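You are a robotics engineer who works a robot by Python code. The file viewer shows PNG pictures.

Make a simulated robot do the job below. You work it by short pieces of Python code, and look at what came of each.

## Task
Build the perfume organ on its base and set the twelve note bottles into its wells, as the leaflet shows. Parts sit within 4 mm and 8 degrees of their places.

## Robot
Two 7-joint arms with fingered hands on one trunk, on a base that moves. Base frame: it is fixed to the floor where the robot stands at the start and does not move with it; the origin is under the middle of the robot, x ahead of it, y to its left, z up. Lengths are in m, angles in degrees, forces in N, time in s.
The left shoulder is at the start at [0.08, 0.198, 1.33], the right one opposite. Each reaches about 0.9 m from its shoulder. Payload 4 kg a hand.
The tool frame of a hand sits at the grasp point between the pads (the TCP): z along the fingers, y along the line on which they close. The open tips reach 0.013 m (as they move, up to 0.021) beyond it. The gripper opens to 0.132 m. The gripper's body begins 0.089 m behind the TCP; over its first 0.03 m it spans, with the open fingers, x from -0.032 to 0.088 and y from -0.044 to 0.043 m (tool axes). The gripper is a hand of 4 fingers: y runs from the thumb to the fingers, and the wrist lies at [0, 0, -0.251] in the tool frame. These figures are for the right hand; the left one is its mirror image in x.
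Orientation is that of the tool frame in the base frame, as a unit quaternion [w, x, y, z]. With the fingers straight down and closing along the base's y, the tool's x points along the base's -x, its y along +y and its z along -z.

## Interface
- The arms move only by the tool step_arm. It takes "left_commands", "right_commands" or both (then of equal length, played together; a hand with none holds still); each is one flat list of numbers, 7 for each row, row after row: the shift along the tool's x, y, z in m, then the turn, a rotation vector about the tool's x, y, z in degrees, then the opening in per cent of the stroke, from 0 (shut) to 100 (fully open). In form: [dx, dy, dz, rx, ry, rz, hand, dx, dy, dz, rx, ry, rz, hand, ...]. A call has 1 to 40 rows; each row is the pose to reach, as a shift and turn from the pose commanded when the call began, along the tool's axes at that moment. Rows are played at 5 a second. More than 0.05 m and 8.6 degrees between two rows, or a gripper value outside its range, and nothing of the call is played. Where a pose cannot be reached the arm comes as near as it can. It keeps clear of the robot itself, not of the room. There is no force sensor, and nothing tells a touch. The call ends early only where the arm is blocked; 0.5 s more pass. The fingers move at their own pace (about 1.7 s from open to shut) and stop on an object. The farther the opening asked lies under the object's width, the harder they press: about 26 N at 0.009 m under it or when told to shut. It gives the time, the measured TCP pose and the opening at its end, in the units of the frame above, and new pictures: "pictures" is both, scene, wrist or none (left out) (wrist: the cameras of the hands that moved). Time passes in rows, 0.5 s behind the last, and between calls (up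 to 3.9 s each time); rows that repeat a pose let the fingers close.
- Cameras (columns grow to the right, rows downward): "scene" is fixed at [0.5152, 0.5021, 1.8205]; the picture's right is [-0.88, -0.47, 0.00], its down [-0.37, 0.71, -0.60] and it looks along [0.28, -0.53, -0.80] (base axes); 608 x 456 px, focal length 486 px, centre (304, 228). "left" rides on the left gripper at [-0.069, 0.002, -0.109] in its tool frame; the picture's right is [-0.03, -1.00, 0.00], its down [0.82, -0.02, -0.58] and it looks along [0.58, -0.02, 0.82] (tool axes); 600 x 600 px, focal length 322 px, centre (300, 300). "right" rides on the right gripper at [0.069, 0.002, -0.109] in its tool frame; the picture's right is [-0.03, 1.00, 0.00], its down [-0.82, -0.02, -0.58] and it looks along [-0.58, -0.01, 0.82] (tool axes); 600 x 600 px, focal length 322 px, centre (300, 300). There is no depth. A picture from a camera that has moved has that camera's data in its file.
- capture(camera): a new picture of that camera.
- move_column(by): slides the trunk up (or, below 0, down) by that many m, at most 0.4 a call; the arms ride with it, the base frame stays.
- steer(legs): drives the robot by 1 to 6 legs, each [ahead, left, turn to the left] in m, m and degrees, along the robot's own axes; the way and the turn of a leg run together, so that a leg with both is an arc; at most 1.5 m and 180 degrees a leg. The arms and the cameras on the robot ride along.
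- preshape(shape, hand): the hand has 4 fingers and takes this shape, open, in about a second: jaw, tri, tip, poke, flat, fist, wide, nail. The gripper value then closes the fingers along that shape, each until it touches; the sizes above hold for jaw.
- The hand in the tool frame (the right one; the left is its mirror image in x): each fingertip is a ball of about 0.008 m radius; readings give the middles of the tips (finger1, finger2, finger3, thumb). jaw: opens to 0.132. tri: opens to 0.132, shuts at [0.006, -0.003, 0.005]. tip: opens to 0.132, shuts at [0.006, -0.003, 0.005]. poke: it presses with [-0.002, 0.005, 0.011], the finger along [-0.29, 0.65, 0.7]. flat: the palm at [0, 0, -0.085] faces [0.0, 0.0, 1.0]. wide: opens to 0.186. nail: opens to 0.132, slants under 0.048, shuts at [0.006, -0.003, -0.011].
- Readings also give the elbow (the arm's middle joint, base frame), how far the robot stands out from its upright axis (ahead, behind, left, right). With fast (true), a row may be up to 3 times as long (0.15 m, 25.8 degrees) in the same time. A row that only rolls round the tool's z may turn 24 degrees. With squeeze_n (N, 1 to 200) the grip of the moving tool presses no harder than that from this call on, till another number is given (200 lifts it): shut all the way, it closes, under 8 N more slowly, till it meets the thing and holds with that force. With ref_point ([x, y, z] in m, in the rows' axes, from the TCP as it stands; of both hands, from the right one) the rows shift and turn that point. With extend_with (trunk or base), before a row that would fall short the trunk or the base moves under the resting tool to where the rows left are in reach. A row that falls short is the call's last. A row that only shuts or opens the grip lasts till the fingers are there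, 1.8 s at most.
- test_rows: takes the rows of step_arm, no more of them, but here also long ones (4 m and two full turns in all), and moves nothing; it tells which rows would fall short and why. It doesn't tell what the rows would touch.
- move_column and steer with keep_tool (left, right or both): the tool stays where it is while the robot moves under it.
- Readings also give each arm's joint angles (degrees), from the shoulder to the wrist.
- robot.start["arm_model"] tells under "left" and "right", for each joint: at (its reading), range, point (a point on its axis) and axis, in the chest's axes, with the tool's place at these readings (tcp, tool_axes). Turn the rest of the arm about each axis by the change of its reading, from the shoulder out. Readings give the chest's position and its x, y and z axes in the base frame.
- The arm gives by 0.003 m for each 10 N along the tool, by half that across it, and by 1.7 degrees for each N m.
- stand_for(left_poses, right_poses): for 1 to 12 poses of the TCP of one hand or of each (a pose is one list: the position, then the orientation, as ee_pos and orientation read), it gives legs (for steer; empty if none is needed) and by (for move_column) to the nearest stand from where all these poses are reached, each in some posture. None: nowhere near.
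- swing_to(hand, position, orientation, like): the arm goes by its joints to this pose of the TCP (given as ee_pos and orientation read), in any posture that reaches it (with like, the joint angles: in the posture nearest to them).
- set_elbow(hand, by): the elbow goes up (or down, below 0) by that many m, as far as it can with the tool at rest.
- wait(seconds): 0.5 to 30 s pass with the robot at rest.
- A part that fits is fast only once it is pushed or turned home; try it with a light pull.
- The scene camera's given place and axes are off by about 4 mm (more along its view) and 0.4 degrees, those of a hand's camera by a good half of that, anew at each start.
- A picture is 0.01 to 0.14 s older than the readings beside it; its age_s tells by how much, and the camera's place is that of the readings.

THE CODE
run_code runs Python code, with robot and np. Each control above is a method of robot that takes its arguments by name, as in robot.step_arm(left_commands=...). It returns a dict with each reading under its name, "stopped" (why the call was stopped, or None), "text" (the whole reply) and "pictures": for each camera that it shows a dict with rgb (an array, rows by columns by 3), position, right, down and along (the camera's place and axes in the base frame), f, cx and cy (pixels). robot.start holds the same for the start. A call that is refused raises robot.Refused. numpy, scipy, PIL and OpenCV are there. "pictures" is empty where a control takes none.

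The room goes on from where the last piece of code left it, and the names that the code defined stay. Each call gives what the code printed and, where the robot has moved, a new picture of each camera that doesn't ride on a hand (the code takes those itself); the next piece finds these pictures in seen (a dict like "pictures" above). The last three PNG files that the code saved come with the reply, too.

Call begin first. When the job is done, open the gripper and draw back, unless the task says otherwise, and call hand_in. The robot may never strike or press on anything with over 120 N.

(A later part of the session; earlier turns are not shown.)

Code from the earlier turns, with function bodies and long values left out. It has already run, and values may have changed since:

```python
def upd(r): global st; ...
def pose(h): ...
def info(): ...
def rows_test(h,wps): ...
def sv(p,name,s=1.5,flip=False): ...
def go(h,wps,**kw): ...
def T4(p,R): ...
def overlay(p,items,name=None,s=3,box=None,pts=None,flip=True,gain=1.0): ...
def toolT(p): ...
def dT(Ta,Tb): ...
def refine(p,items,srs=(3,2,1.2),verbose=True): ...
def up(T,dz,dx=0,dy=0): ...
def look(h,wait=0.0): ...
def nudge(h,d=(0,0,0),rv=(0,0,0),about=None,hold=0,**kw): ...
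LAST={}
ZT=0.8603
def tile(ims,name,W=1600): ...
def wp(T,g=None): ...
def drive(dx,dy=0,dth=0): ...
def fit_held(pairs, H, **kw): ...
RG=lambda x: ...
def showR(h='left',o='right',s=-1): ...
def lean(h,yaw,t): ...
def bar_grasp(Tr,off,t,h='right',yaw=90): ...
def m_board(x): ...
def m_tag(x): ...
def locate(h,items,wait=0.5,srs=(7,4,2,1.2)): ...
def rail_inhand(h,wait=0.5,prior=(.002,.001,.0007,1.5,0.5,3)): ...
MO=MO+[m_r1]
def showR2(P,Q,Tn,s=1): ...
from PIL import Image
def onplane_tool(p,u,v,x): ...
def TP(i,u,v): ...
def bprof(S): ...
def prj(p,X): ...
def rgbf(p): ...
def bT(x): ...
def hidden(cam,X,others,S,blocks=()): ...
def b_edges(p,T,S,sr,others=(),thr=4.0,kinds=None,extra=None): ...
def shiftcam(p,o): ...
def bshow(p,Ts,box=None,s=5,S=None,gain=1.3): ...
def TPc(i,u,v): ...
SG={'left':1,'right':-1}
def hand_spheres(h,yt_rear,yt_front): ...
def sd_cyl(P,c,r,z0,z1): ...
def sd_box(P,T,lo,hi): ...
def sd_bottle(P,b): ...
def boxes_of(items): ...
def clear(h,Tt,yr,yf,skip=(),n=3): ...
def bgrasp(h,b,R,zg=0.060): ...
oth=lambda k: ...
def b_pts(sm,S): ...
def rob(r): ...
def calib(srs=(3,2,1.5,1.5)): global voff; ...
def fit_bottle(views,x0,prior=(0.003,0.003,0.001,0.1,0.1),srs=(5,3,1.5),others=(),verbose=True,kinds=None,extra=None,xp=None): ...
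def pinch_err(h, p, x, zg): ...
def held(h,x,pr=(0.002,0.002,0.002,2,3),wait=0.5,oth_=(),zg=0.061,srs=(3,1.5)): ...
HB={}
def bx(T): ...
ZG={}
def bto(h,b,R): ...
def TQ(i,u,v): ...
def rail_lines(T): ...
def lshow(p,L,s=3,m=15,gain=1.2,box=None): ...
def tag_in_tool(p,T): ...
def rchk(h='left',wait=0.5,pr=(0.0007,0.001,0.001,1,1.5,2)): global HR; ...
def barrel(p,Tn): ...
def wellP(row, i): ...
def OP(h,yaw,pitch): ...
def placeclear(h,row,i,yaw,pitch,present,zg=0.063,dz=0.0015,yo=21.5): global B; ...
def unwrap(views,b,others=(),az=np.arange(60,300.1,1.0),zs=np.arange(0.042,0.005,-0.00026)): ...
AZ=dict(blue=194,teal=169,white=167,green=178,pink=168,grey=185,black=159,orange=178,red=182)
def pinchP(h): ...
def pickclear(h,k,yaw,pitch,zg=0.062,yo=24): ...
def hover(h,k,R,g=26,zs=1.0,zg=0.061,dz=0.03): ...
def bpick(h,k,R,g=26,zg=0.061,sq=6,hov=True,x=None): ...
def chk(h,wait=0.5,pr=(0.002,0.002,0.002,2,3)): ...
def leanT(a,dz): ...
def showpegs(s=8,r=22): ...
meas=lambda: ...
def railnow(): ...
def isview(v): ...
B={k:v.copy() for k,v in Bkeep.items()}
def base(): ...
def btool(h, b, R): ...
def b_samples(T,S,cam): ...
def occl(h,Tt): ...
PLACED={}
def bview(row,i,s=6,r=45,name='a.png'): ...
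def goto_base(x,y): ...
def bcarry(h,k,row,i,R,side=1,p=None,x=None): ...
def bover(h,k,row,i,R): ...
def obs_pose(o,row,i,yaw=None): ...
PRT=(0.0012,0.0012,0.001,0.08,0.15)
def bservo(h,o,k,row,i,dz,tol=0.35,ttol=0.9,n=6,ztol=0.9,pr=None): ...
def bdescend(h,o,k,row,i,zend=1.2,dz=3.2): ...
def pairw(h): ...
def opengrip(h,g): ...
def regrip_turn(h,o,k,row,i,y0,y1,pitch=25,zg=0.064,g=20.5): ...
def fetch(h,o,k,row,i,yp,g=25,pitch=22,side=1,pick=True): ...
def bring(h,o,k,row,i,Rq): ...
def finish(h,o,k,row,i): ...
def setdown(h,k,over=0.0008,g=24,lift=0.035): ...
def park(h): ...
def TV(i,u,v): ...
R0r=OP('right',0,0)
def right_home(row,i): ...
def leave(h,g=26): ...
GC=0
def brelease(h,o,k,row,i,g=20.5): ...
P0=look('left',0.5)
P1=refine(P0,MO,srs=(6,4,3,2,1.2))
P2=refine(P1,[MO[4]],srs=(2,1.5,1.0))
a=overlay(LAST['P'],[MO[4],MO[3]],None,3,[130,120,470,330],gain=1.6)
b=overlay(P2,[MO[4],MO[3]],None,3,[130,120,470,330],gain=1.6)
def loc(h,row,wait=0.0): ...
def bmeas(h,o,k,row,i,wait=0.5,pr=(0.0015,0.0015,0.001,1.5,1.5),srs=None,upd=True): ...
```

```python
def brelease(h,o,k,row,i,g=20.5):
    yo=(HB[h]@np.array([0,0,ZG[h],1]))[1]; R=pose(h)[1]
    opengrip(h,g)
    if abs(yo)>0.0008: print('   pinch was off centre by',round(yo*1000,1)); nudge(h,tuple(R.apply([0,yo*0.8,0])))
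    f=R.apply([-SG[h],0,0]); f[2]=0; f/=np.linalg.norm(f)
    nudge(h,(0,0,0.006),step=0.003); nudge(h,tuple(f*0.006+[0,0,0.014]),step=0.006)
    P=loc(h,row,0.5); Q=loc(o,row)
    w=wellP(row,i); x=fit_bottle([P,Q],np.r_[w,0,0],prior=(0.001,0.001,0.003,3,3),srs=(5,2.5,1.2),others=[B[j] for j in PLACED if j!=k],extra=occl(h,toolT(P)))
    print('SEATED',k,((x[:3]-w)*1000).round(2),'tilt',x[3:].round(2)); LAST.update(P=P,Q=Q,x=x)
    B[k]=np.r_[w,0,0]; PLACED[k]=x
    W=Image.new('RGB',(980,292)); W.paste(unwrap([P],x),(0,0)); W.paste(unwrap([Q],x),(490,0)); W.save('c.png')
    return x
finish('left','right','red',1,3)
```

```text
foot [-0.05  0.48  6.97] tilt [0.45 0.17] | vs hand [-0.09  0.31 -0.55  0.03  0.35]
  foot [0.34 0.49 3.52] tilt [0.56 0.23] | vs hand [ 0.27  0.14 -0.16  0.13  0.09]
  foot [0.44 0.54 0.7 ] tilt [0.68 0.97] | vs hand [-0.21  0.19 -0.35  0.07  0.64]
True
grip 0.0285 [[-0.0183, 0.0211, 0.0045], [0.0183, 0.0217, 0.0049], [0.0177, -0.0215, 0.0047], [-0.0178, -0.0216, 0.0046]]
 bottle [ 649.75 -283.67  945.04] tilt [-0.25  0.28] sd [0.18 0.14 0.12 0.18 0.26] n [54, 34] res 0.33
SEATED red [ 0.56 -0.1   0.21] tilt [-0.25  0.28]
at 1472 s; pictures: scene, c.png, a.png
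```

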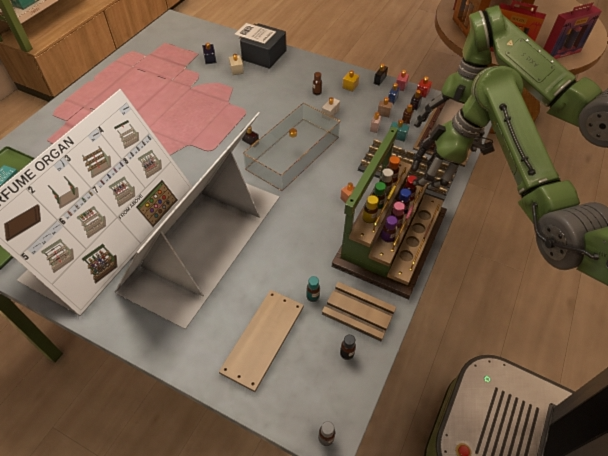

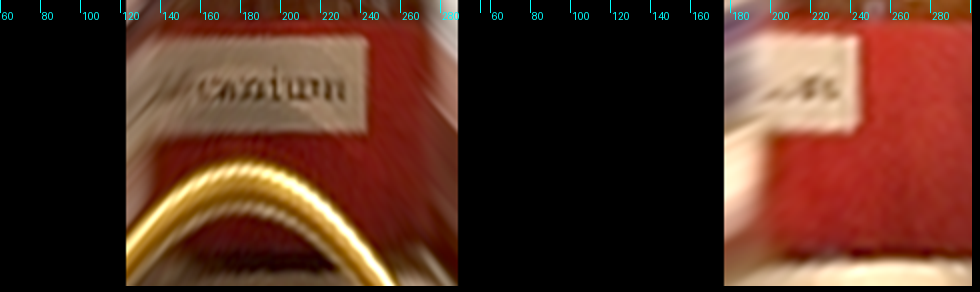

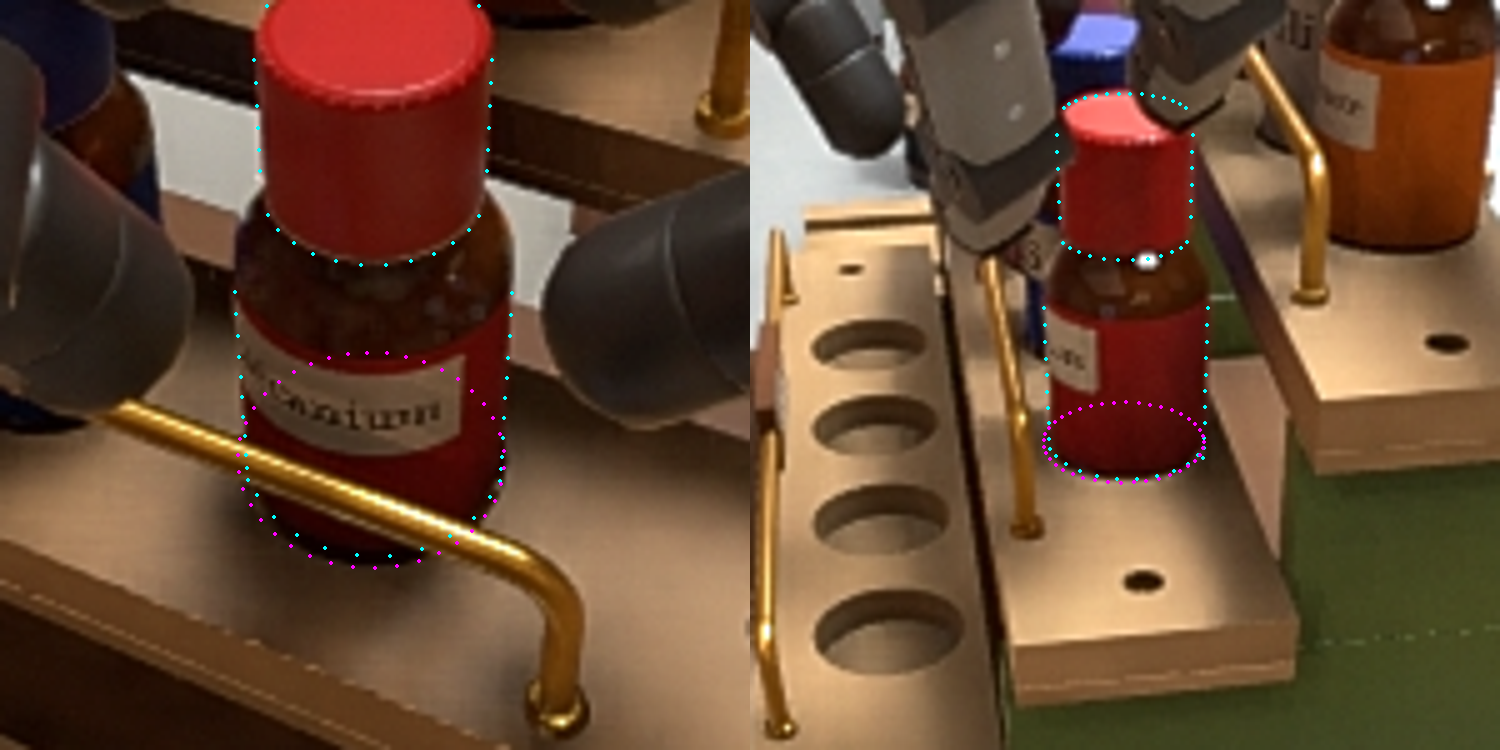

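```python
leave('left')
go('left',[((0.62,-0.05,1.08),OP('left',10,22),26)])
park('left')
ws=[((0.62,-0.47,1.06),OP('right',35,12),60),((0.61,-0.44,1.06),OP('right',0,15),40)]
r=rows_test('right',ws); print(r[:200]); assert r.startswith('every'); go('right',ws)
drive(0,-0.265); drive(0.20,0); info()
b=base(); drive(0.435-b[0],-0.432-b[1]); info()
Rg=OP('right',-65,0); T=bgrasp('right',B['brown'],Rg,0.061); print(rows_test('right',[wp(up(T,0.09),26),wp(T,26)])[:250])
```

```text
left at [ 0.5948 -0.2934  1.0566] err mm [1.2 1.2 0.7] deg 0.32 w 0.0355
left at [ 0.6199 -0.0492  1.0787] err mm [-0.1  0.8 -1.3] deg 0.49 w 0.0356
every row is in reach
left at [0.6821 0.0333 1.2159] err mm [-1.8 -0.6  0.9] deg 0.24 w 0.0356
every row is in reach
right at [ 0.6108 -0.4381  1.0619] err mm [0.8 1.9 1.9] deg 0.47 w 0.0527
base [0.0935, -0.4339, -0.5]
base [0.2941, -0.4345, -0.4]
left [ 0.8775 -0.2349  1.2154] z [ 0.8219  0.0063 -0.5695] y [ 0.0072 -1.     -0.0008] w 0.0356 q [1.1, -8.7, 36.0, 116.6, 146.1, 107.4, 55.5] elb [0.4579, -0.2376, 1.1334]
right [ 0.8066 -0.7067  1.0602] z [ 0.2538 -0.0017 -0.9672] y [-0.0017  1.     -0.0022] w 0.0527 q [10.6, -15.6, 58.7, 79.0, 131.1, 136.9, 28.3] elb [0.4654, -0.6541, 1.1715]
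base [0.2941, -0.4345, -0.4] chest [0.2983, -0.4369, 1.4339] t 1487.8 [0.611, 0.275, 0.275, 0.337]
base [0.434, -0.434, -0.5]
left [ 1.0186 -0.2337  1.2163] z [ 0.8219  0.0063 -0.5695] y [ 0.0072 -1.     -0.0008] w 0.0356 q [1.1, -8.7, 36.0, 116.6, 146.1, 107.4, 55.5] elb [0.6005, -0.2353, 1.1318]
right [ 0.9465 -0.705   1.0603] z [ 0.2558 -0.004  -0.9667] y [ 0.0005  1.     -0.004 ] w 0.0527 q [10.6, -15.6, 58.6, 78.9, 131.1, 136.9, 28.3] elb [0.6062, -0.6505, 1.173]
base [0.434, -0.434, -0.5] chest [0.4362, -0.4354, 1.4323] t 1491.4 [0.61, 0.275, 0.275, 0.337]
every row is in reach
at 1491 s; pictures: scene
```

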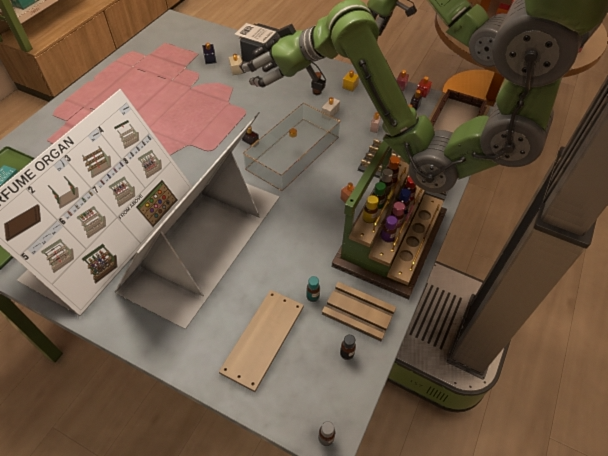

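```python
r=robot.set_elbow(hand='left',by=0.04); upd(r); print(r['left_elbow'],r['stopped'])
go('right',[((1.02,-0.64,1.02),OP('right',-35,8),26)])
p,x=bpick('right','brown',Rg)
HB['right']=np.linalg.inv(toolT(p))@bT(x)
go('right',[wp(bto('right',[1.072,-0.636,ZT+0.03],Rg),GC)],step=0.012); p,x=chk('right')
bshow(p,[bT(x)],box=[150,130,450,430],s=3).save('a.png'); info()
```

```text
[0.5626, -0.2405, 1.1737] None
right at [ 1.0222 -0.6406  1.0219] err mm [ 2.2 -0.6  1.9] deg 0.29 w 0.0344
clearance [(30.9, 'sqwhite'), (44.9, 'sqyellow'), (35.4, 'sqwhite')]
right at [ 1.0639 -0.6197  0.9564] err mm [-1.5  0.5  0.1] deg 0.47 w 0.0344
 bottle [1073.13 -637.27  860.34] tilt [0.06 0.11] sd [0.08 0.14 0.28 0.09 0.07] n [70] res 0.17
right at [ 1.0674 -0.6229  0.9279] err mm [ 1.9 -1.9 -0.4] deg 0.30 w 0.0344
   centring [-1.38  1.03 -1.75]
   centring [ 0.2  -0.69 -1.12]
   centring [0.54 0.33 0.02]
   centring [-0.29 -0.84 -0.24]
   centring [ 0.26  0.15 -0.2 ]
grip 0.006 [[0.0183, 0.0066, 0.0031], [-0.0184, 0.0157, 0.0057], [-0.0187, -0.0179, 0.005], [0.0177, -0.0059, 0.0057]]
 bottle [1072.32 -638.41  865.22] tilt [-0.87 -1.28] sd [0.48 0.9  0.52 1.19 0.6 ] n [34] res 0.07
   pinch err [-0.67  0.56  0.46] tips [  6.6  15.7 -17.9  -5.9]
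right at [ 1.0649 -0.621   0.9575] err mm [ 0.5 -1.3  1.2] deg 0.30 w 0.006
 bottle [1072.39 -637.89  892.33] tilt [-2.23 -1.66] sd [0.38 0.84 0.59 1.16 0.51] n [35] res 0.12
   pinch err [-0.83  0.97  0.85] tips [  6.6  15.7 -17.9  -5.9]
left [ 1.0184 -0.2333  1.2178] z [ 0.822   0.0036 -0.5695] y [ 0.0045 -1.      0.0001] w 0.0356 q [1.1, -29.6, 67.1, 96.7, 152.1, 94.2, 61.4] elb [0.5623, -0.2372, 1.1757]
right [ 1.0647 -0.6203  0.9579] z [ 0.0023 -0.0038 -1.    ] y [0.9051 0.4252 0.0005] w 0.006 q [-1.9, 33.0, 15.1, 49.3, 139.0, 119.9, 115.5] elb [0.753, -0.6274, 1.2053]
base [0.4339, -0.434, -0.5] chest [0.4389, -0.4355, 1.4323] t 1512.3 [0.694, 0.275, 0.275, 0.275]
at 1512 s; pictures: scene, a.png
```

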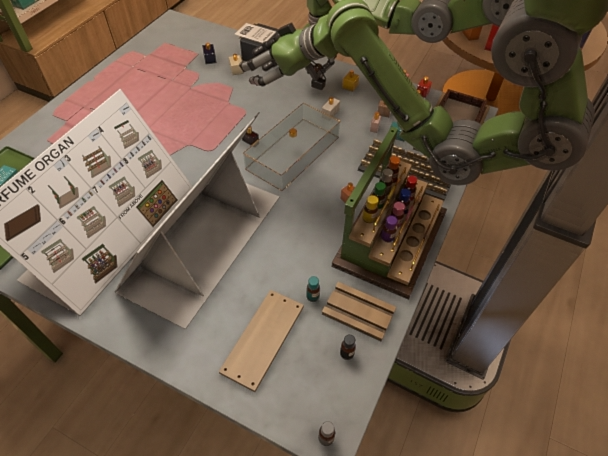

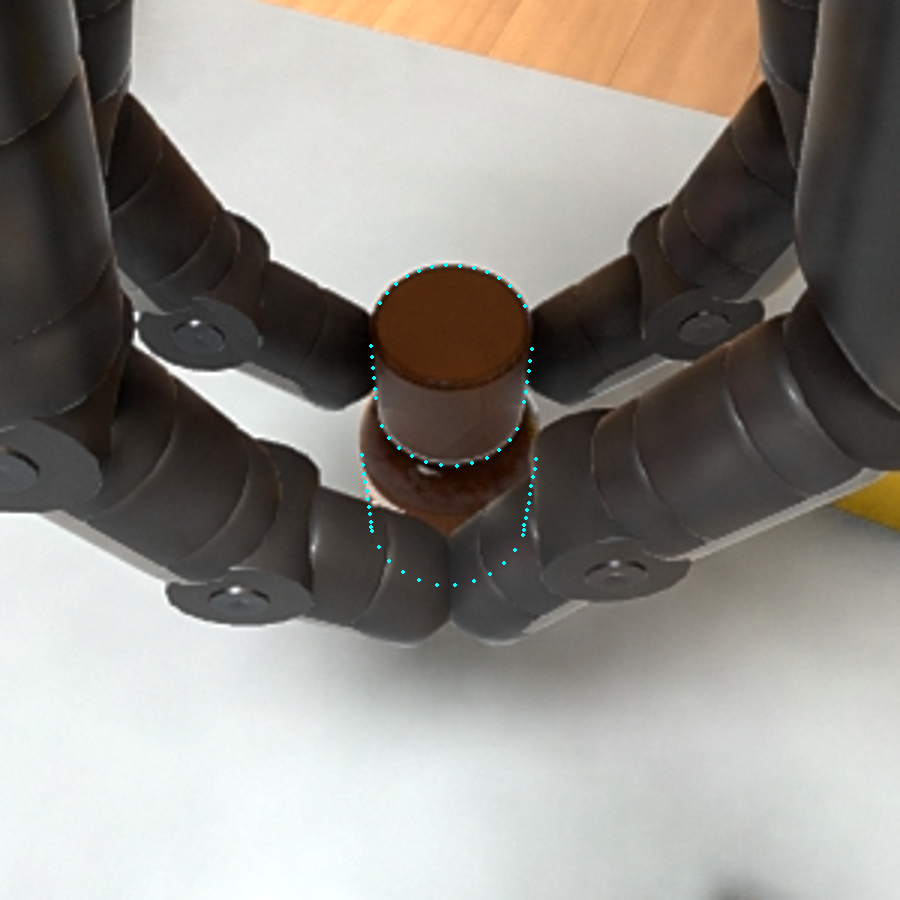

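```python
ws=[wp(bto('right',[1.065,-0.63,0.975],Rg),GC),wp(bto('right',[0.93,-0.58,1.028],R0r),GC)]
r=rows_test('right',ws); print(r[:200]); assert r.startswith('every')
go('right',ws,step=0.02,rstep=6); p,x=chk('right')
drive(0.10-base()[0],0); p,x=chk('right')
print(base(),pose('right')[0]); assert pose('right')[0][0]<0.59 and x[2]>1.022
drive(0,-0.063-base()[1]); p,x=chk('right')
w=[((0.65,0.30,1.18),OP('left',10,45),26),((0.57,0.44,1.15),OP('left',25,40),26)]
r=rows_test('left',w); print(r[:300]); info()
```

```text
every row is in reach
right at [ 0.9121 -0.5799  1.0932] err mm [ 0.1  0.1 -0.8] deg 0.40 w 0.006
 bottle [ 931.66 -578.88 1028.62] tilt [ 1.06 -1.97] sd [0.99 0.19 0.61 0.21 1.36] n [34] res 0.13
   pinch err [-1.35 -0.3   0.88] tips [  6.6  15.7 -17.9  -5.9]
base [0.0987, -0.4331, -0.6]
 bottle [ 595.26 -577.96 1027.53] tilt [ 1.05 -2.1 ] sd [1.05 0.2  0.63 0.23 1.42] n [34] res 0.22
   pinch err [-0.92 -0.25  0.48] tips [  6.6  15.7 -17.9  -5.9]
[ 0.0987 -0.4331 -0.6   ] [ 0.5748 -0.5783  1.0939]
base [0.1067, -0.067, -0.7]
 bottle [ 594.97 -210.48 1028.17] tilt [2.31 0.  ] sd [0.97 0.22 0.51 0.27 1.27] n [32] res 0.23
   pinch err [-0.72 -0.69  0.23] tips [  6.6  15.7 -17.9  -5.9]
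every row is in reach
left [0.6873 0.1337 1.2186] z [ 0.822  -0.0027 -0.5695] y [-0.0027 -1.      0.0008] w 0.0356 q [1.1, -29.4, 67.1, 96.4, 152.1, 94.1, 61.5] elb [0.2362, 0.1296, 1.1771]
right [ 0.5784 -0.2132  1.0926] z [-0.002  0.002 -1.   ] y [0.012  0.9999 0.002 ] w 0.006 q [-7.9, -20.9, 89.3, 46.9, 114.5, 154.7, 32.1] elb [0.2881, -0.2481, 1.2481]
base [0.1067, -0.067, -0.7] chest [0.1046, -0.0653, 1.4328] t 1526.3 [0.611, 0.275, 0.275, 0.275]
at 1526 s; pictures: scene
```

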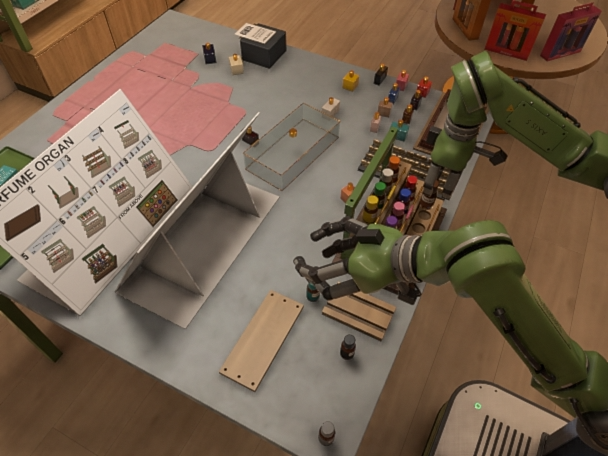

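```python
go('left',w)
ws=[wp(bto('right',[0.585,-0.04,1.028],OP('right',35,0)),GC),wp(bto('right',[0.55,0.05,0.985],OP('right',55,0)),GC)]
r=rows_test('right',ws); print(r[:200]); assert r.startswith('every'); go('right',ws,step=0.02,rstep=6); p,x=chk('right')
drive(0.065,0); p,x=chk('right')
Rd=OP('right',80,0); spot=np.array([0.578,0.178,ZT])
ws=[wp(bto('right',[0.578,0.178,0.965],Rd),GC),wp(bto('right',spot+[0,0,0.007],Rd),GC)]
r=rows_test('right',ws); print(r[:300], clear('right',bto('right',spot,Rd),24,24,['brown'])); assert r.startswith('every')
go('right',ws[:1],step=0.02,rstep=6); p,x=chk('right')
go('right',ws[1:],step=0.015); p,x=chk('right')
p,x=setdown('right','brown')
sv(p,'a.png',1.5,True); unwrap([p],x).save('b.png')
```

```text
left at [0.5684 0.4373 1.1521] err mm [-1.6 -2.7  2.1] deg 0.31 w 0.0356
every row is in reach
right at [0.5407 0.0352 1.0528] err mm [ 1.  -0.1  1.8] deg 0.42 w 0.006
 bottle [551.71  51.1  987.56] tilt [ 2.58 -0.9 ] sd [0.58 0.8  0.62 1.09 0.81] n [33] res 0.14
   pinch err [-0.47 -1.19  0.45] tips [  6.6  15.7 -17.9  -5.9]
base [0.1675, -0.069, -0.8]
 bottle [616.36  50.87 986.95] tilt [ 2.65 -1.33] sd [0.62 0.83 0.65 1.13 0.85] n [33] res 0.14
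   pinch err [-0.59 -1.37  0.64] tips [  6.6  15.7 -17.9  -5.9]
every row is in reach [(np.float64(17.5), 'black'), (np.float64(53.0), 'table'), (np.float64(70.5), 'grey')]
right at [0.5732 0.1608 1.0355] err mm [-1.7  0.5  4.5] deg 0.28 w 0.0059
 bottle [575.98 182.08 969.77] tilt [2.92 0.39] sd [0.25 0.96 0.61 1.3  0.33] n [35] res 0.09
   pinch err [ 0.09 -1.72  0.87] tips [  6.6  15.7 -17.9  -5.9]
right at [0.5732 0.16   0.9336] err mm [-1.7 -0.3  0.3] deg 0.41 w 0.0059
 bottle [577.5  179.28 867.14] tilt [3.88 0.14] sd [0.31 0.98 0.67 1.36 0.37] n [34] res 0.12
   pinch err [-0.06 -2.31  1.55] tips [  6.6  15.7 -17.9  -5.9]
grip 0.0323 [[0.018, 0.0244, 0.0051], [-0.018, 0.0238, 0.0045], [-0.0182, -0.0238, 0.0051], [0.0176, -0.0234, 0.0053]]
 bottle [576.92 177.77 859.88] tilt [-0.07 -0.07] sd [0.06 0.12 0.19 0.09 0.06] n [69] res 0.14
   released; pinch err [-0.43 -0.46 -0.6 ]
 bottle [575.58 178.7  860.2 ] tilt [-0.1  -0.08] sd [0.07 0.14 0.3  0.09 0.07] n [69] res 0.13
at 1548 s; pictures: scene, a.png, b.png
```

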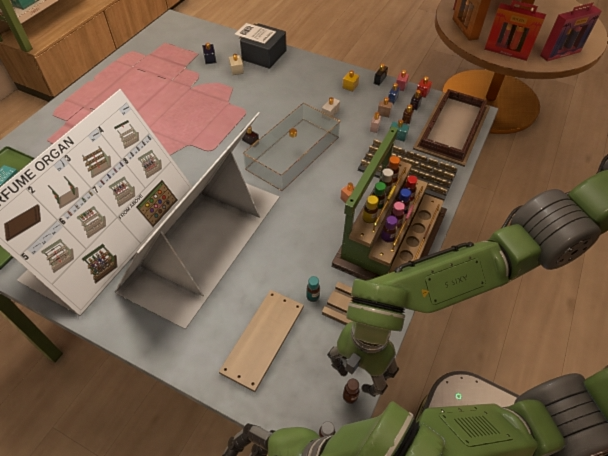

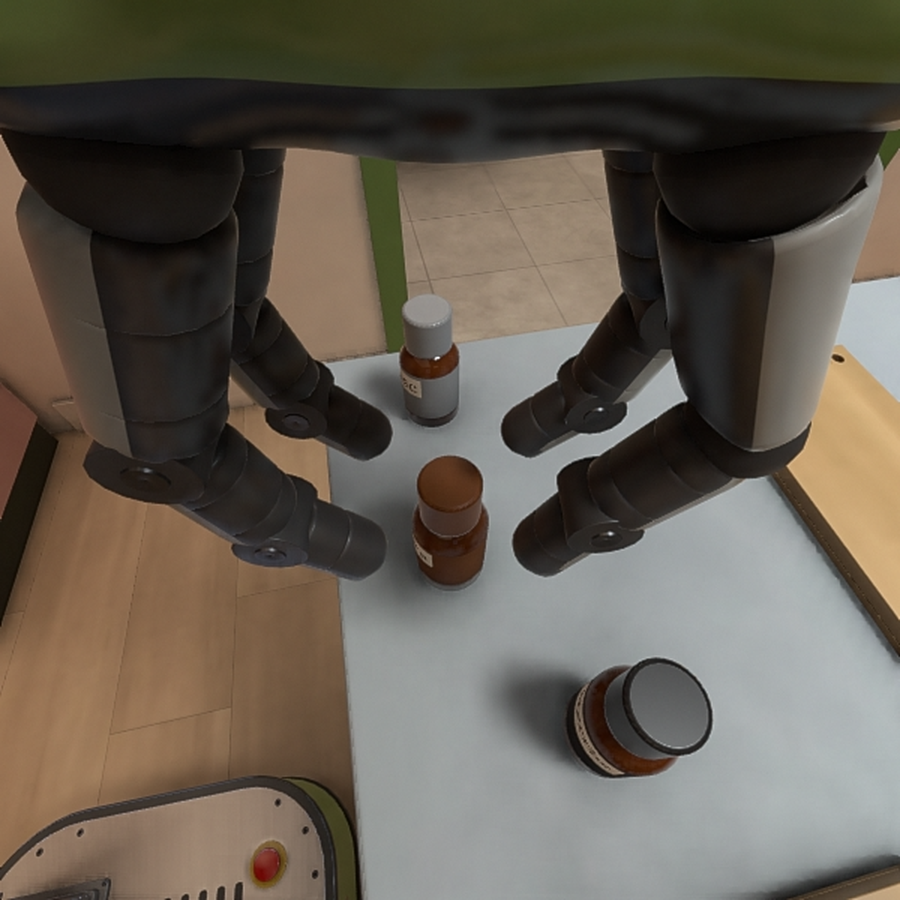

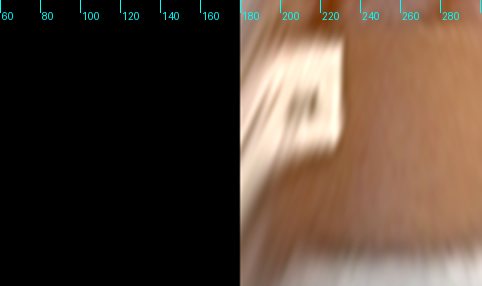

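```python
AZ['brown']=171
p0,R=pose('right')
ws=[(np.r_[p0[:2],1.03],R,26),((0.57,-0.04,1.06),OP('right',60,5),26),((0.585,-0.25,1.06),OP('right',45,8),26)]
print([clear('right',T4(np.array(a),b),25,25,n=1) for a,b,c in ws]); r=rows_test('right',ws); print(r[:200]); assert r.startswith('every'); go('right',ws)
drive(0.065-base()[0],0); drive(0.065-base()[0],-0.167-base()[1])
op=obs_pose('right',0,0); print(op[0],clear('right',T4(op[0],op[1]),74,74))
ws=[((0.53,-0.41,1.04),OP('right',65,10),100),op]; r=rows_test('right',ws); print(r[:200]); assert r.startswith('every'); go('right',ws)
ws=[((0.60,0.25,1.10),OP('left',5,30),26),((0.66,0.09,1.02),OP('left',-5,22),26)]
r=rows_test('left',ws); print(r[:200]); assert r.startswith('every'); go('left',ws)
p=look('left',0.5); x=fit_bottle([p],B['teal'],others=oth('teal'),srs=(7,4,1.5)); unwrap([p],x,oth('teal')).save('a.png'); info()
```

```text
[[(np.float64(88.6), 'brown')], [(np.float64(87.3), 'purple')], [(np.float64(41.9), 'blue')]]
every row is in reach
right at [ 0.5851 -0.2497  1.0593] err mm [ 0.1  0.3 -0.7] deg 0.33 w 0.0341
base [0.0648, -0.0646, -0.7]
base [0.0644, -0.1678, -0.6]
[ 0.5763 -0.405   0.9799] [(np.float64(43.4), 'shelf'), (np.float64(45.3), 'shelf'), (np.float64(52.5), 'm_panel')]
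every row is in reach
right at [ 0.577  -0.4052  0.9812] err mm [ 0.7 -0.2  1.3] deg 0.21 w 0.1314
every row is in reach
left at [0.6588 0.0893 1.0243] err mm [-1.2 -0.7  4.3] deg 0.21 w 0.0356
 bottle [742.77  15.75 858.03] tilt [-0.   -0.01] sd [0.65 0.34 0.88 0.1  0.1 ] n [26] res 0.28
left [0.6588 0.0894 1.0243] z [ 0.3759 -0.0338 -0.926 ] y [-0.0859 -0.9963  0.0015] w 0.0356 q [10.3, -8.9, 58.7, 62.3, 149.9, 110.1, 41.1] elb [0.2683, 0.0497, 1.1745]
right [ 0.5769 -0.4055  0.981 ] z [ 0.021   0.206  -0.9783] y [-0.9942  0.1078  0.0013] w 0.1314 q [11.3, -11.0, 70.8, 41.0, 147.0, 127.3, -48.7] elb [0.2689, -0.3945, 1.2075]
base [0.0644, -0.1678, -0.6] chest [0.0673, -0.1684, 1.4251] t 1564.2 [0.625, 0.275, 0.333, 0.35]
at 1564 s; pictures: scene, a.png
```

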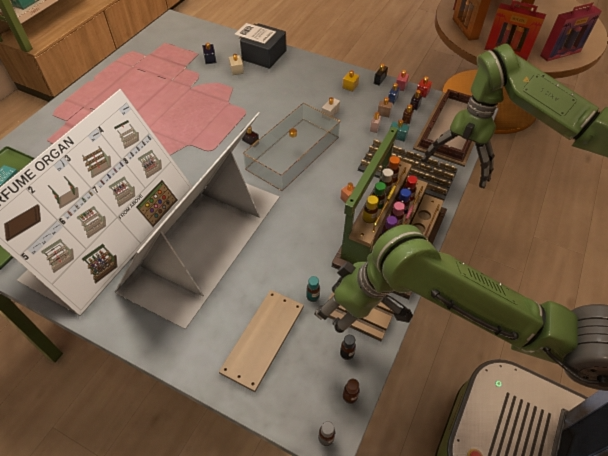

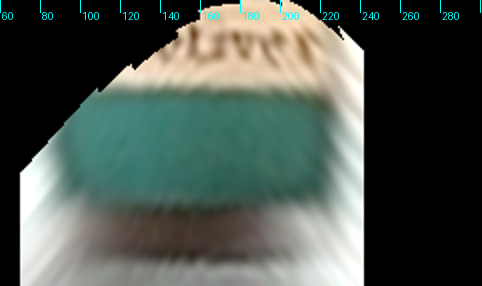

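```python
print(pickclear('left','teal',3+169-181.3,22,0.063,25))
x,e=fetch('left','right','teal',0,0,3)
```

```text
(np.float64(24.8), 'holder')
clearance [(24.8, 'holder'), (41.5, 'table'), (24.8, 'holder')]
left at [0.7268 0.0172 0.948 ] err mm [-0.5 -0.2 -3.2] deg 0.16 w 0.0315
 bottle [745.96  14.51 859.61] tilt [0.07 0.01] sd [0.17 0.06 0.17 0.07 0.09] n [70] res 0.19
left at [0.7274 0.0157 0.9244] err mm [-0.2 -1.8  1.9] deg 0.16 w 0.0315
   centring [ 0.29  0.16 -4.01]
   centring [ 0.18  0.66 -0.33]
   centring [ 0.01 -0.97 -0.46]
   centring [-0.27 -0.33  0.38]
grip 0.0059 [[-0.0181, 0.0053, 0.0051], [0.0186, 0.0171, 0.005], [0.0185, -0.0163, 0.0045], [-0.0181, -0.0071, 0.0051]]
 bottle [746.47  15.12 866.63] tilt [-0.96 -0.6 ] sd [0.19 0.32 0.16 0.35 0.24] n [35] res 0.14
   pinch err [-0.95  0.3   0.85] tips [  5.3  17.1 -16.3  -7.1]
left at [0.7279 0.0171 0.9509] err mm [-1.5  0.8 -1. ] deg 0.00 w 0.0059
 bottle [746.26  14.83 891.25] tilt [-0.87 -0.69] sd [0.19 0.34 0.19 0.37 0.24] n [33] res 0.18
   pinch err [-1.1   0.34  0.94] tips [  5.3  17.1 -16.3  -7.1]
left at [ 0.5312 -0.0351  1.0178] err mm [-1.3 -0.   0.9] deg 0.50 w 0.0059
 bottle [550.68 -34.25 958.65] tilt [-0.53 -0.77] sd [0.21 0.3  0.15 0.33 0.24] n [36] res 0.16
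   pinch err [-0.99  0.01  0.72] tips [  5.3  17.1 -16.3  -7.1]
[(np.float64(74.4), 'bar1'), (np.float64(33.6), 'purple'), (np.float64(28.6), 'bar1'), (np.float64(12.4), 'bar0')] [(np.float64(12.3), 'bar0'), (np.float64(14.1), 'leg0')]
left at [ 0.5774 -0.152   0.997 ] err mm [ 0.4  0.4 -2.9] deg 0.13 w 0.0058
  foot [-1.74  1.67 33.84] tilt [-0.58 -1.79] | vs hand [-0.99  0.16  1.13  0.19 -0.9 ]
  foot [-1.71  1.82 33.89] tilt [-0.47 -1.89] | vs hand [ 0.07  0.11  0.03  0.11 -0.1 ]
  foot [-1.85  1.82 33.94] tilt [-0.47 -1.83] | vs hand [-0.12  0.    0.03 -0.    0.06]
  foot [ 0.4  -0.14 16.72] tilt [-0.5  -0.31] | vs hand [ 0.21  0.08 -0.22  0.    0.09]
  foot [ 0.44 -0.14 16.72] tilt [-0.5  -0.26] | vs hand [-0.    0.   -0.02  0.    0.05]
  foot [-0.13 -0.01 10.37] tilt [-0.02  0.08] | vs hand [ 0.07 -0.06 -0.02 -0.    0.02]
at 1588 s; pictures: scene, a.png
```

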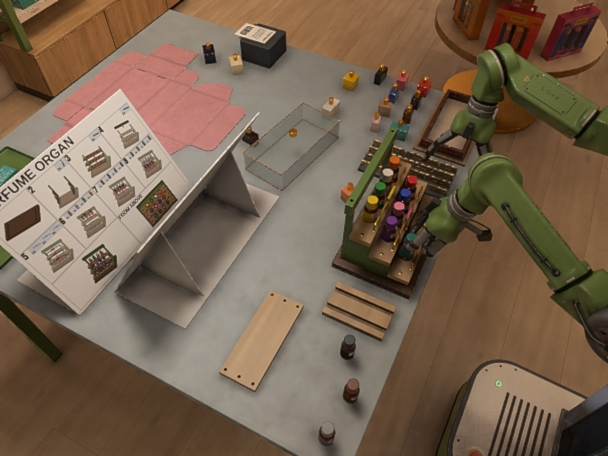

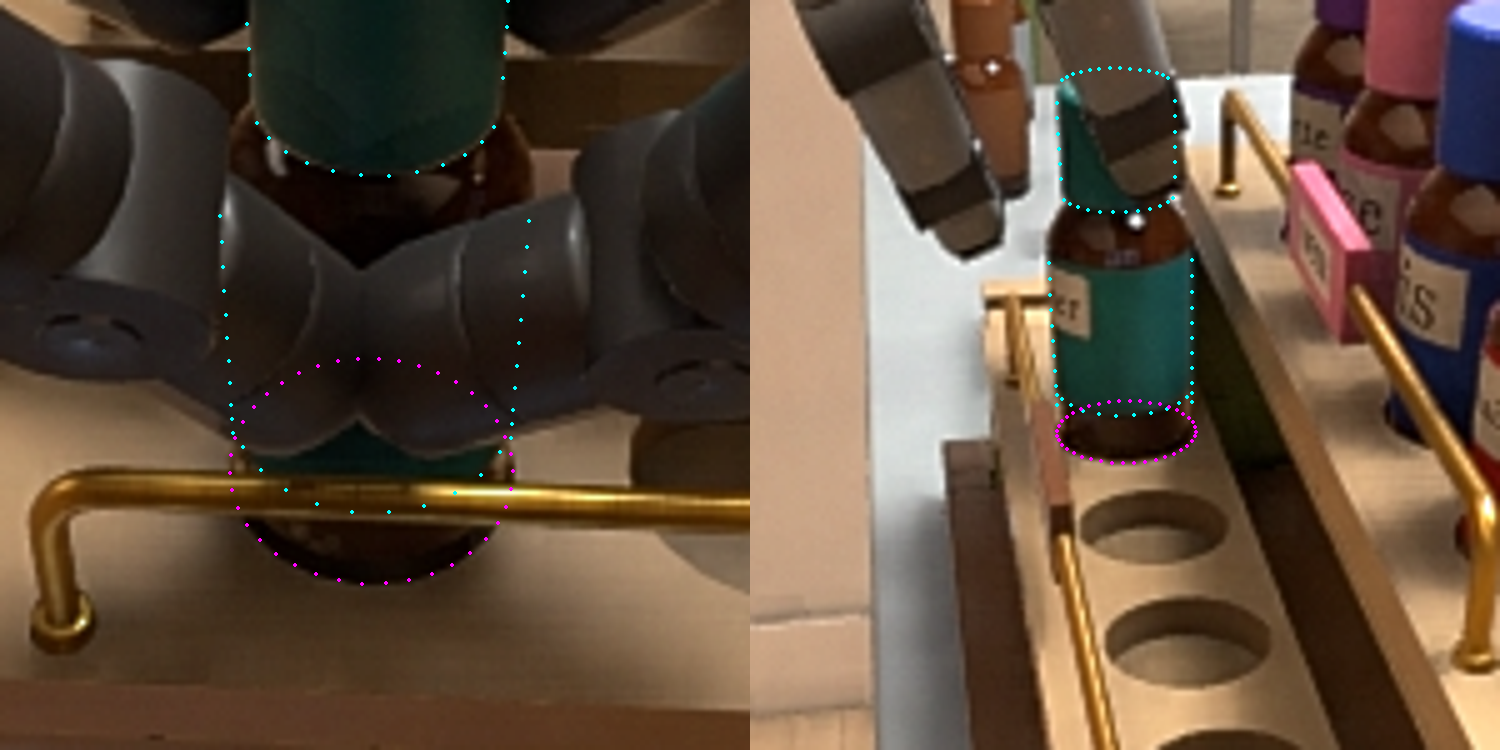

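```python
finish('left','right','teal',0,0)
```

```text
foot [-0.29 -0.21  7.95] tilt [0.02 0.25] | vs hand [-0.12  0.02 -0.04  0.03  0.1 ]
  foot [ 0.27 -0.25  4.51] tilt [0.03 0.13] | vs hand [ 0.16 -0.01 -0.04  0.02 -0.09]
  foot [0.42 0.45 1.52] tilt [0.01 0.08] | vs hand [ 0.27 -0.09 -0.25 -0.08  0.03]
True
grip 0.0279 [[-0.0181, 0.0208, 0.0054], [0.0175, 0.0223, 0.0052], [0.0178, -0.0221, 0.0054], [-0.0177, -0.0215, 0.0051]]
 bottle [ 596.86 -151.7   905.19] tilt [-0.11 -0.25] sd [0.19 0.13 0.09 0.14 0.24] n [49, 40] res 0.27
SEATED teal [0.75 0.58 0.31] tilt [-0.11 -0.25]
at 1596 s; pictures: scene, c.png, a.png
```

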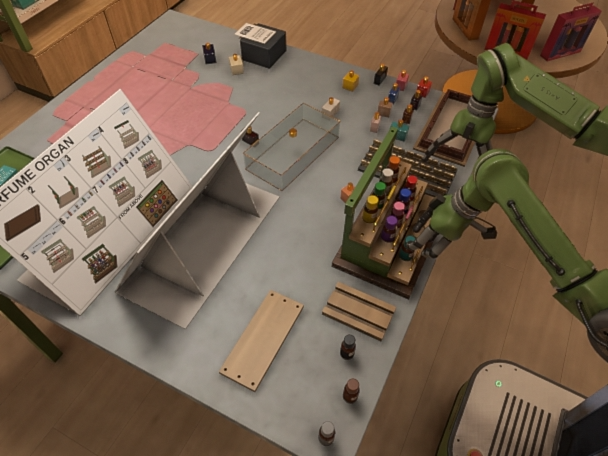

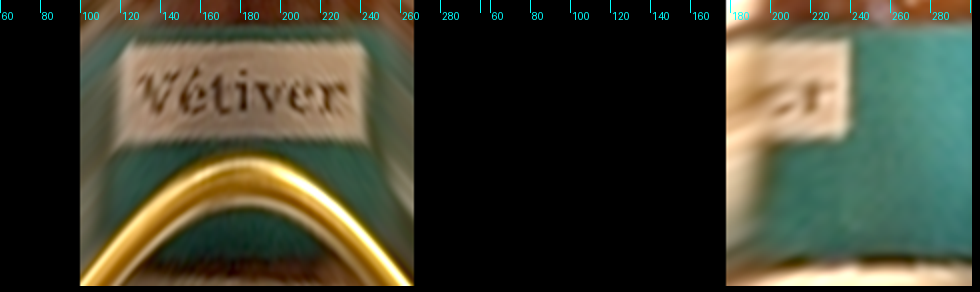

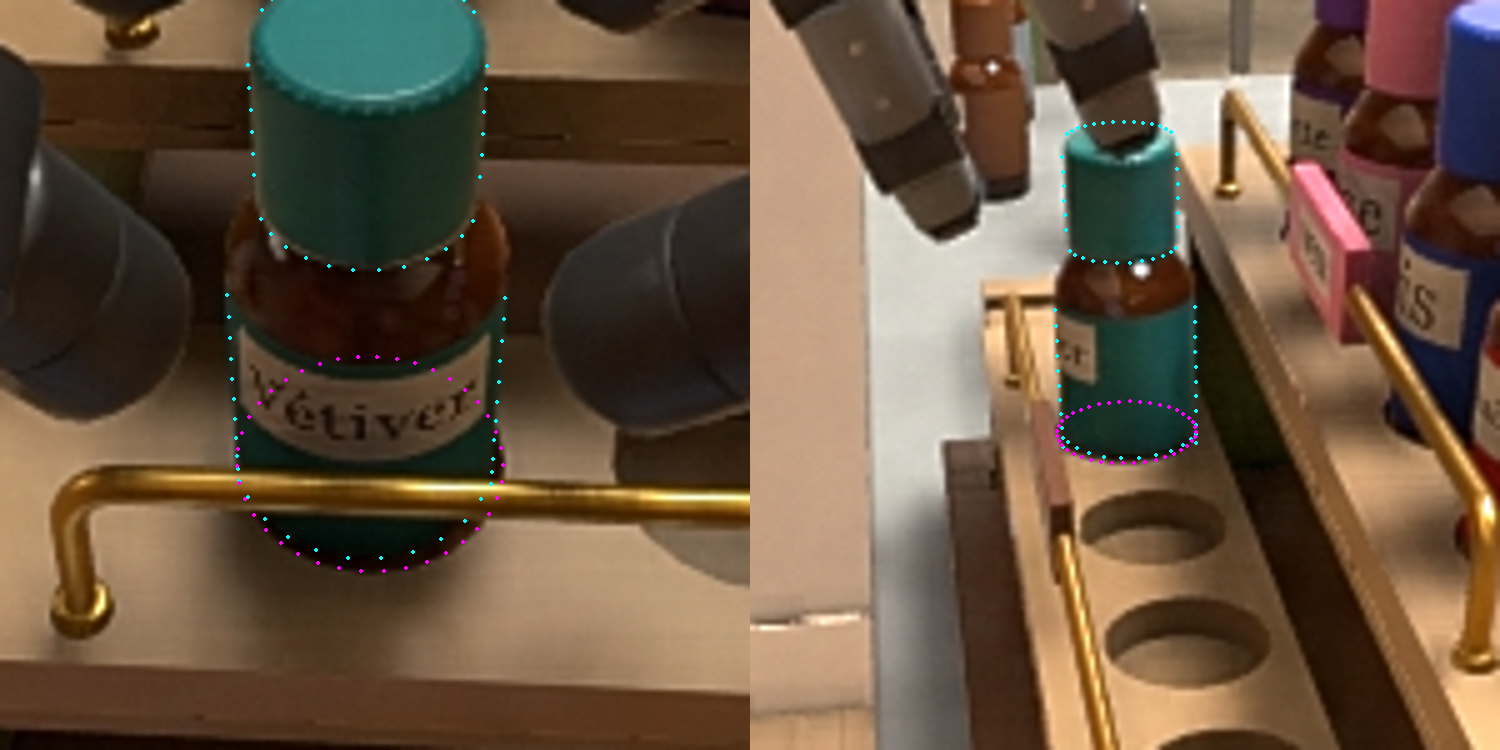

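```python
leave('left')
go('left',[((0.565,-0.02,1.03),OP('left',12,22),26)])
AZ['brown']=170
print(pickclear('left','brown',25+170-181.3,22,0.063,25))
x,e=fetch('left','right','brown',0,1,25)
```

```text
left at [ 0.5401 -0.1541  1.0488] err mm [ 0.4 -0.2 -1.2] deg 0.00 w 0.0348
left at [ 0.5658 -0.0193  1.0301] err mm [0.8 0.7 0.1] deg 0.33 w 0.035
(np.float64(36.6), 'black')
clearance [(37.0, 'black'), (38.1, 'grey'), (41.5, 'table')]
left at [0.5565 0.1744 0.9514] err mm [-1.   0.1  0.2] deg 0.39 w 0.0332
 bottle [577.85 177.73 859.63] tilt [0.02 0.06] sd [0.18 0.06 0.18 0.07 0.09] n [70] res 0.15
left at [0.5593 0.1738 0.9227] err mm [-0.5  0.5  0.2] deg 0.41 w 0.0332
   centring [ 1.44 -0.65 -2.06]
   centring [ 0.26 -0.26  0.54]
grip 0.0045 [[-0.0177, 0.0048, 0.0055], [0.0186, 0.0171, 0.0044], [0.0177, -0.0163, 0.0045], [-0.018, -0.0056, 0.0044]]
 bottle [577.83 177.93 865.25] tilt [ 0.46 -0.08] sd [0.25 0.34 0.15 0.37 0.27] n [35] res 0.15
   pinch err [0.17 0.04 0.58] tips [  4.8  17.1 -16.3  -5.6]
left at [0.5603 0.1728 0.9498] err mm [ 1.1  0.1 -0.3] deg 0.00 w 0.0045
 bottle [578.46 179.3  890.13] tilt [ 0.14 -0.25] sd [0.19 0.27 0.16 0.3  0.24] n [36] res 0.14
   pinch err [-0.02  0.08  0.74] tips [  4.8  17.1 -16.3  -5.6]
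left at [ 0.5345 -0.0445  1.0189] err mm [-0.6 -0.8  1.7] deg 0.34 w 0.0045
 bottle [551.17 -35.61 957.87] tilt [ 0.29 -0.43] sd [0.26 0.31 0.15 0.33 0.28] n [35] res 0.14
   pinch err [0.23 0.21 0.49] tips [  4.8  17.1 -16.3  -5.6]
[(np.float64(57.8), 'teal'), (np.float64(28.0), 'pink'), (np.float64(20.0), 'tag1'), (np.float64(5.2), 'tag0')] [(np.float64(4.7), 'teal'), (np.float64(5.2), 'm_tag')]
left at [ 0.5793 -0.2069  1.0001] err mm [-0.3 -1.9 -0.1] deg 0.45 w 0.0045
  foot [-1.59  0.12 35.  ] tilt [ 2.   -0.44] | vs hand [-0.76  0.47  0.93  1.01 -0.43]
  foot [-1.83  0.16 34.98] tilt [ 1.88 -0.27] | vs hand [-0.   -0.05 -0.12 -0.11  0.15]
  foot [-1.71  0.12 34.98] tilt [ 1.87 -0.33] | vs hand [ 0.06 -0.05  0.02 -0.01 -0.04]
  foot [ 0.54  0.59 16.91] tilt [ 0.12 -0.57] | vs hand [ 0.57  0.33 -0.42 -0.   -0.05]
  foot [ 0.58  0.69 17.  ] tilt [ 0.12 -0.68] | vs hand [ 0.04 -0.01  0.05 -0.01 -0.1 ]
  foot [ 0.23 -0.31 10.92] tilt [-0.07 -0.21] | vs hand [-0.12 -0.09  0.18  0.01 -0.06]
  foot [ 0.3  -0.31 10.95] tilt [-0.06 -0.26] | vs hand [ 0.05  0.01  0.03  0.01 -0.06]
  foot [ 0.35 -0.3  10.96] tilt [-0.05 -0.33] | vs hand [ 0.03  0.02  0.02  0.01 -0.07]
  foot [-0.5  -0.02  9.95] tilt [-0.04 -0.34] | vs hand [-0.2  -0.11  0.02 -0.    0.1 ]
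  foot [ 0.36  0.11 11.02] tilt [-0.04 -0.35] | vs hand [ 0.28  0.12 -0.09 -0.   -0.06]
  foot [-0.61  0.45 10.25] tilt [-0.06 -0.31] | vs hand [-0.23 -0.11  0.14 -0.    0.01]
at 1625 s; pictures: scene, a.png
```

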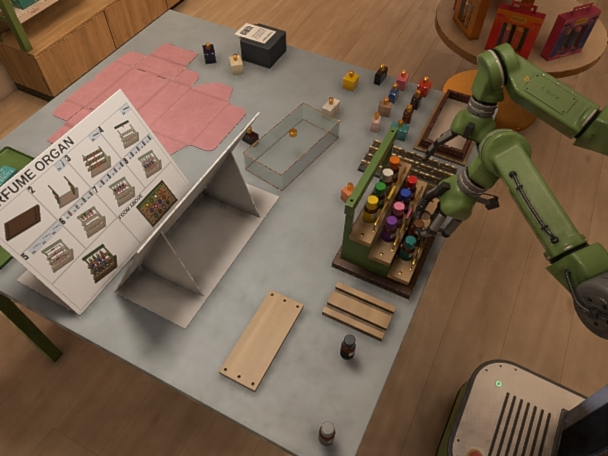

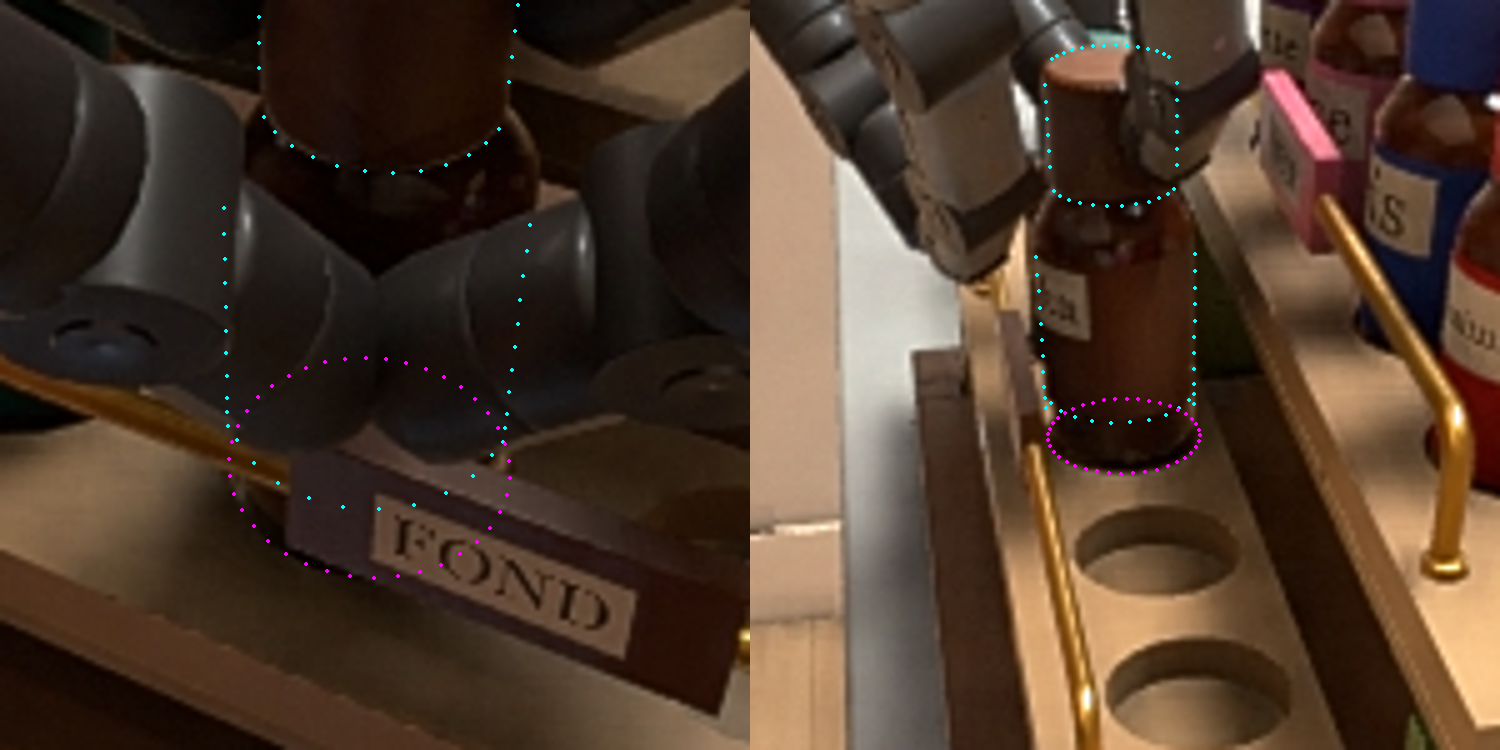

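```python
x,e=bservo('left','right','brown',0,1,0.0105)
print(x,e)
import inspect
```

```text
foot [-0.55  0.49 10.25] tilt [-0.07 -0.35] | vs hand [ 0.09  0.01 -0.04 -0.01 -0.04]
  foot [ 0.03 -0.03 10.36] tilt [-0.08 -0.42] | vs hand [ 0.12 -0.04  0.01 -0.02 -0.07]
[ 0.5971 -0.1963  0.9152 -0.084  -0.4199] [ 0.0275 -0.0294 -0.1448]
at 1626 s; pictures: scene
```

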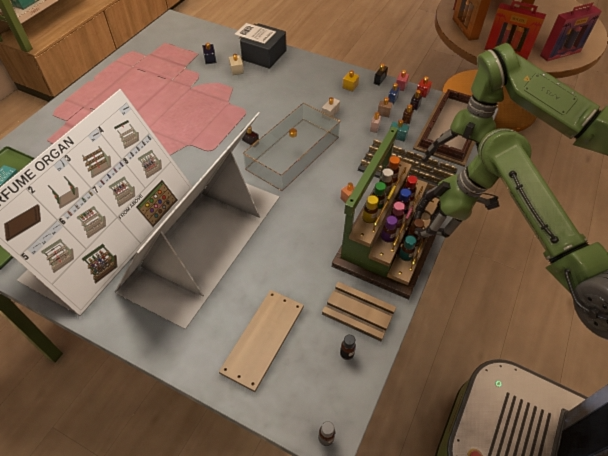

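```python
finish('left','right','brown',0,1)
```

```text
foot [ 0.1  -0.29  7.72] tilt [-0.01  0.14] | vs hand [-0.53 -0.01  0.03  0.01  0.41]
  foot [-0.13  0.22  3.9 ] tilt [0.06 0.24] | vs hand [-0.04 -0.03  0.01 -0.    0.14]
  foot [-0.17 -0.44  1.1 ] tilt [-0.24  0.38] | vs hand [ 0.32 -0.1  -0.43 -0.23  0.16]
True
grip 0.026 [[-0.0185, 0.021, 0.0055], [0.019, 0.0222, 0.0053], [0.0181, -0.0213, 0.0047], [-0.0184, -0.0209, 0.0064]]
 bottle [ 597.6  -196.55  904.96] tilt [0.03 0.17] sd [0.2  0.17 0.12 0.21 0.29] n [48, 33] res 0.31
SEATED brown [ 0.53 -0.28  0.08] tilt [0.03 0.17]
at 1634 s; pictures: scene, c.png, a.png
```

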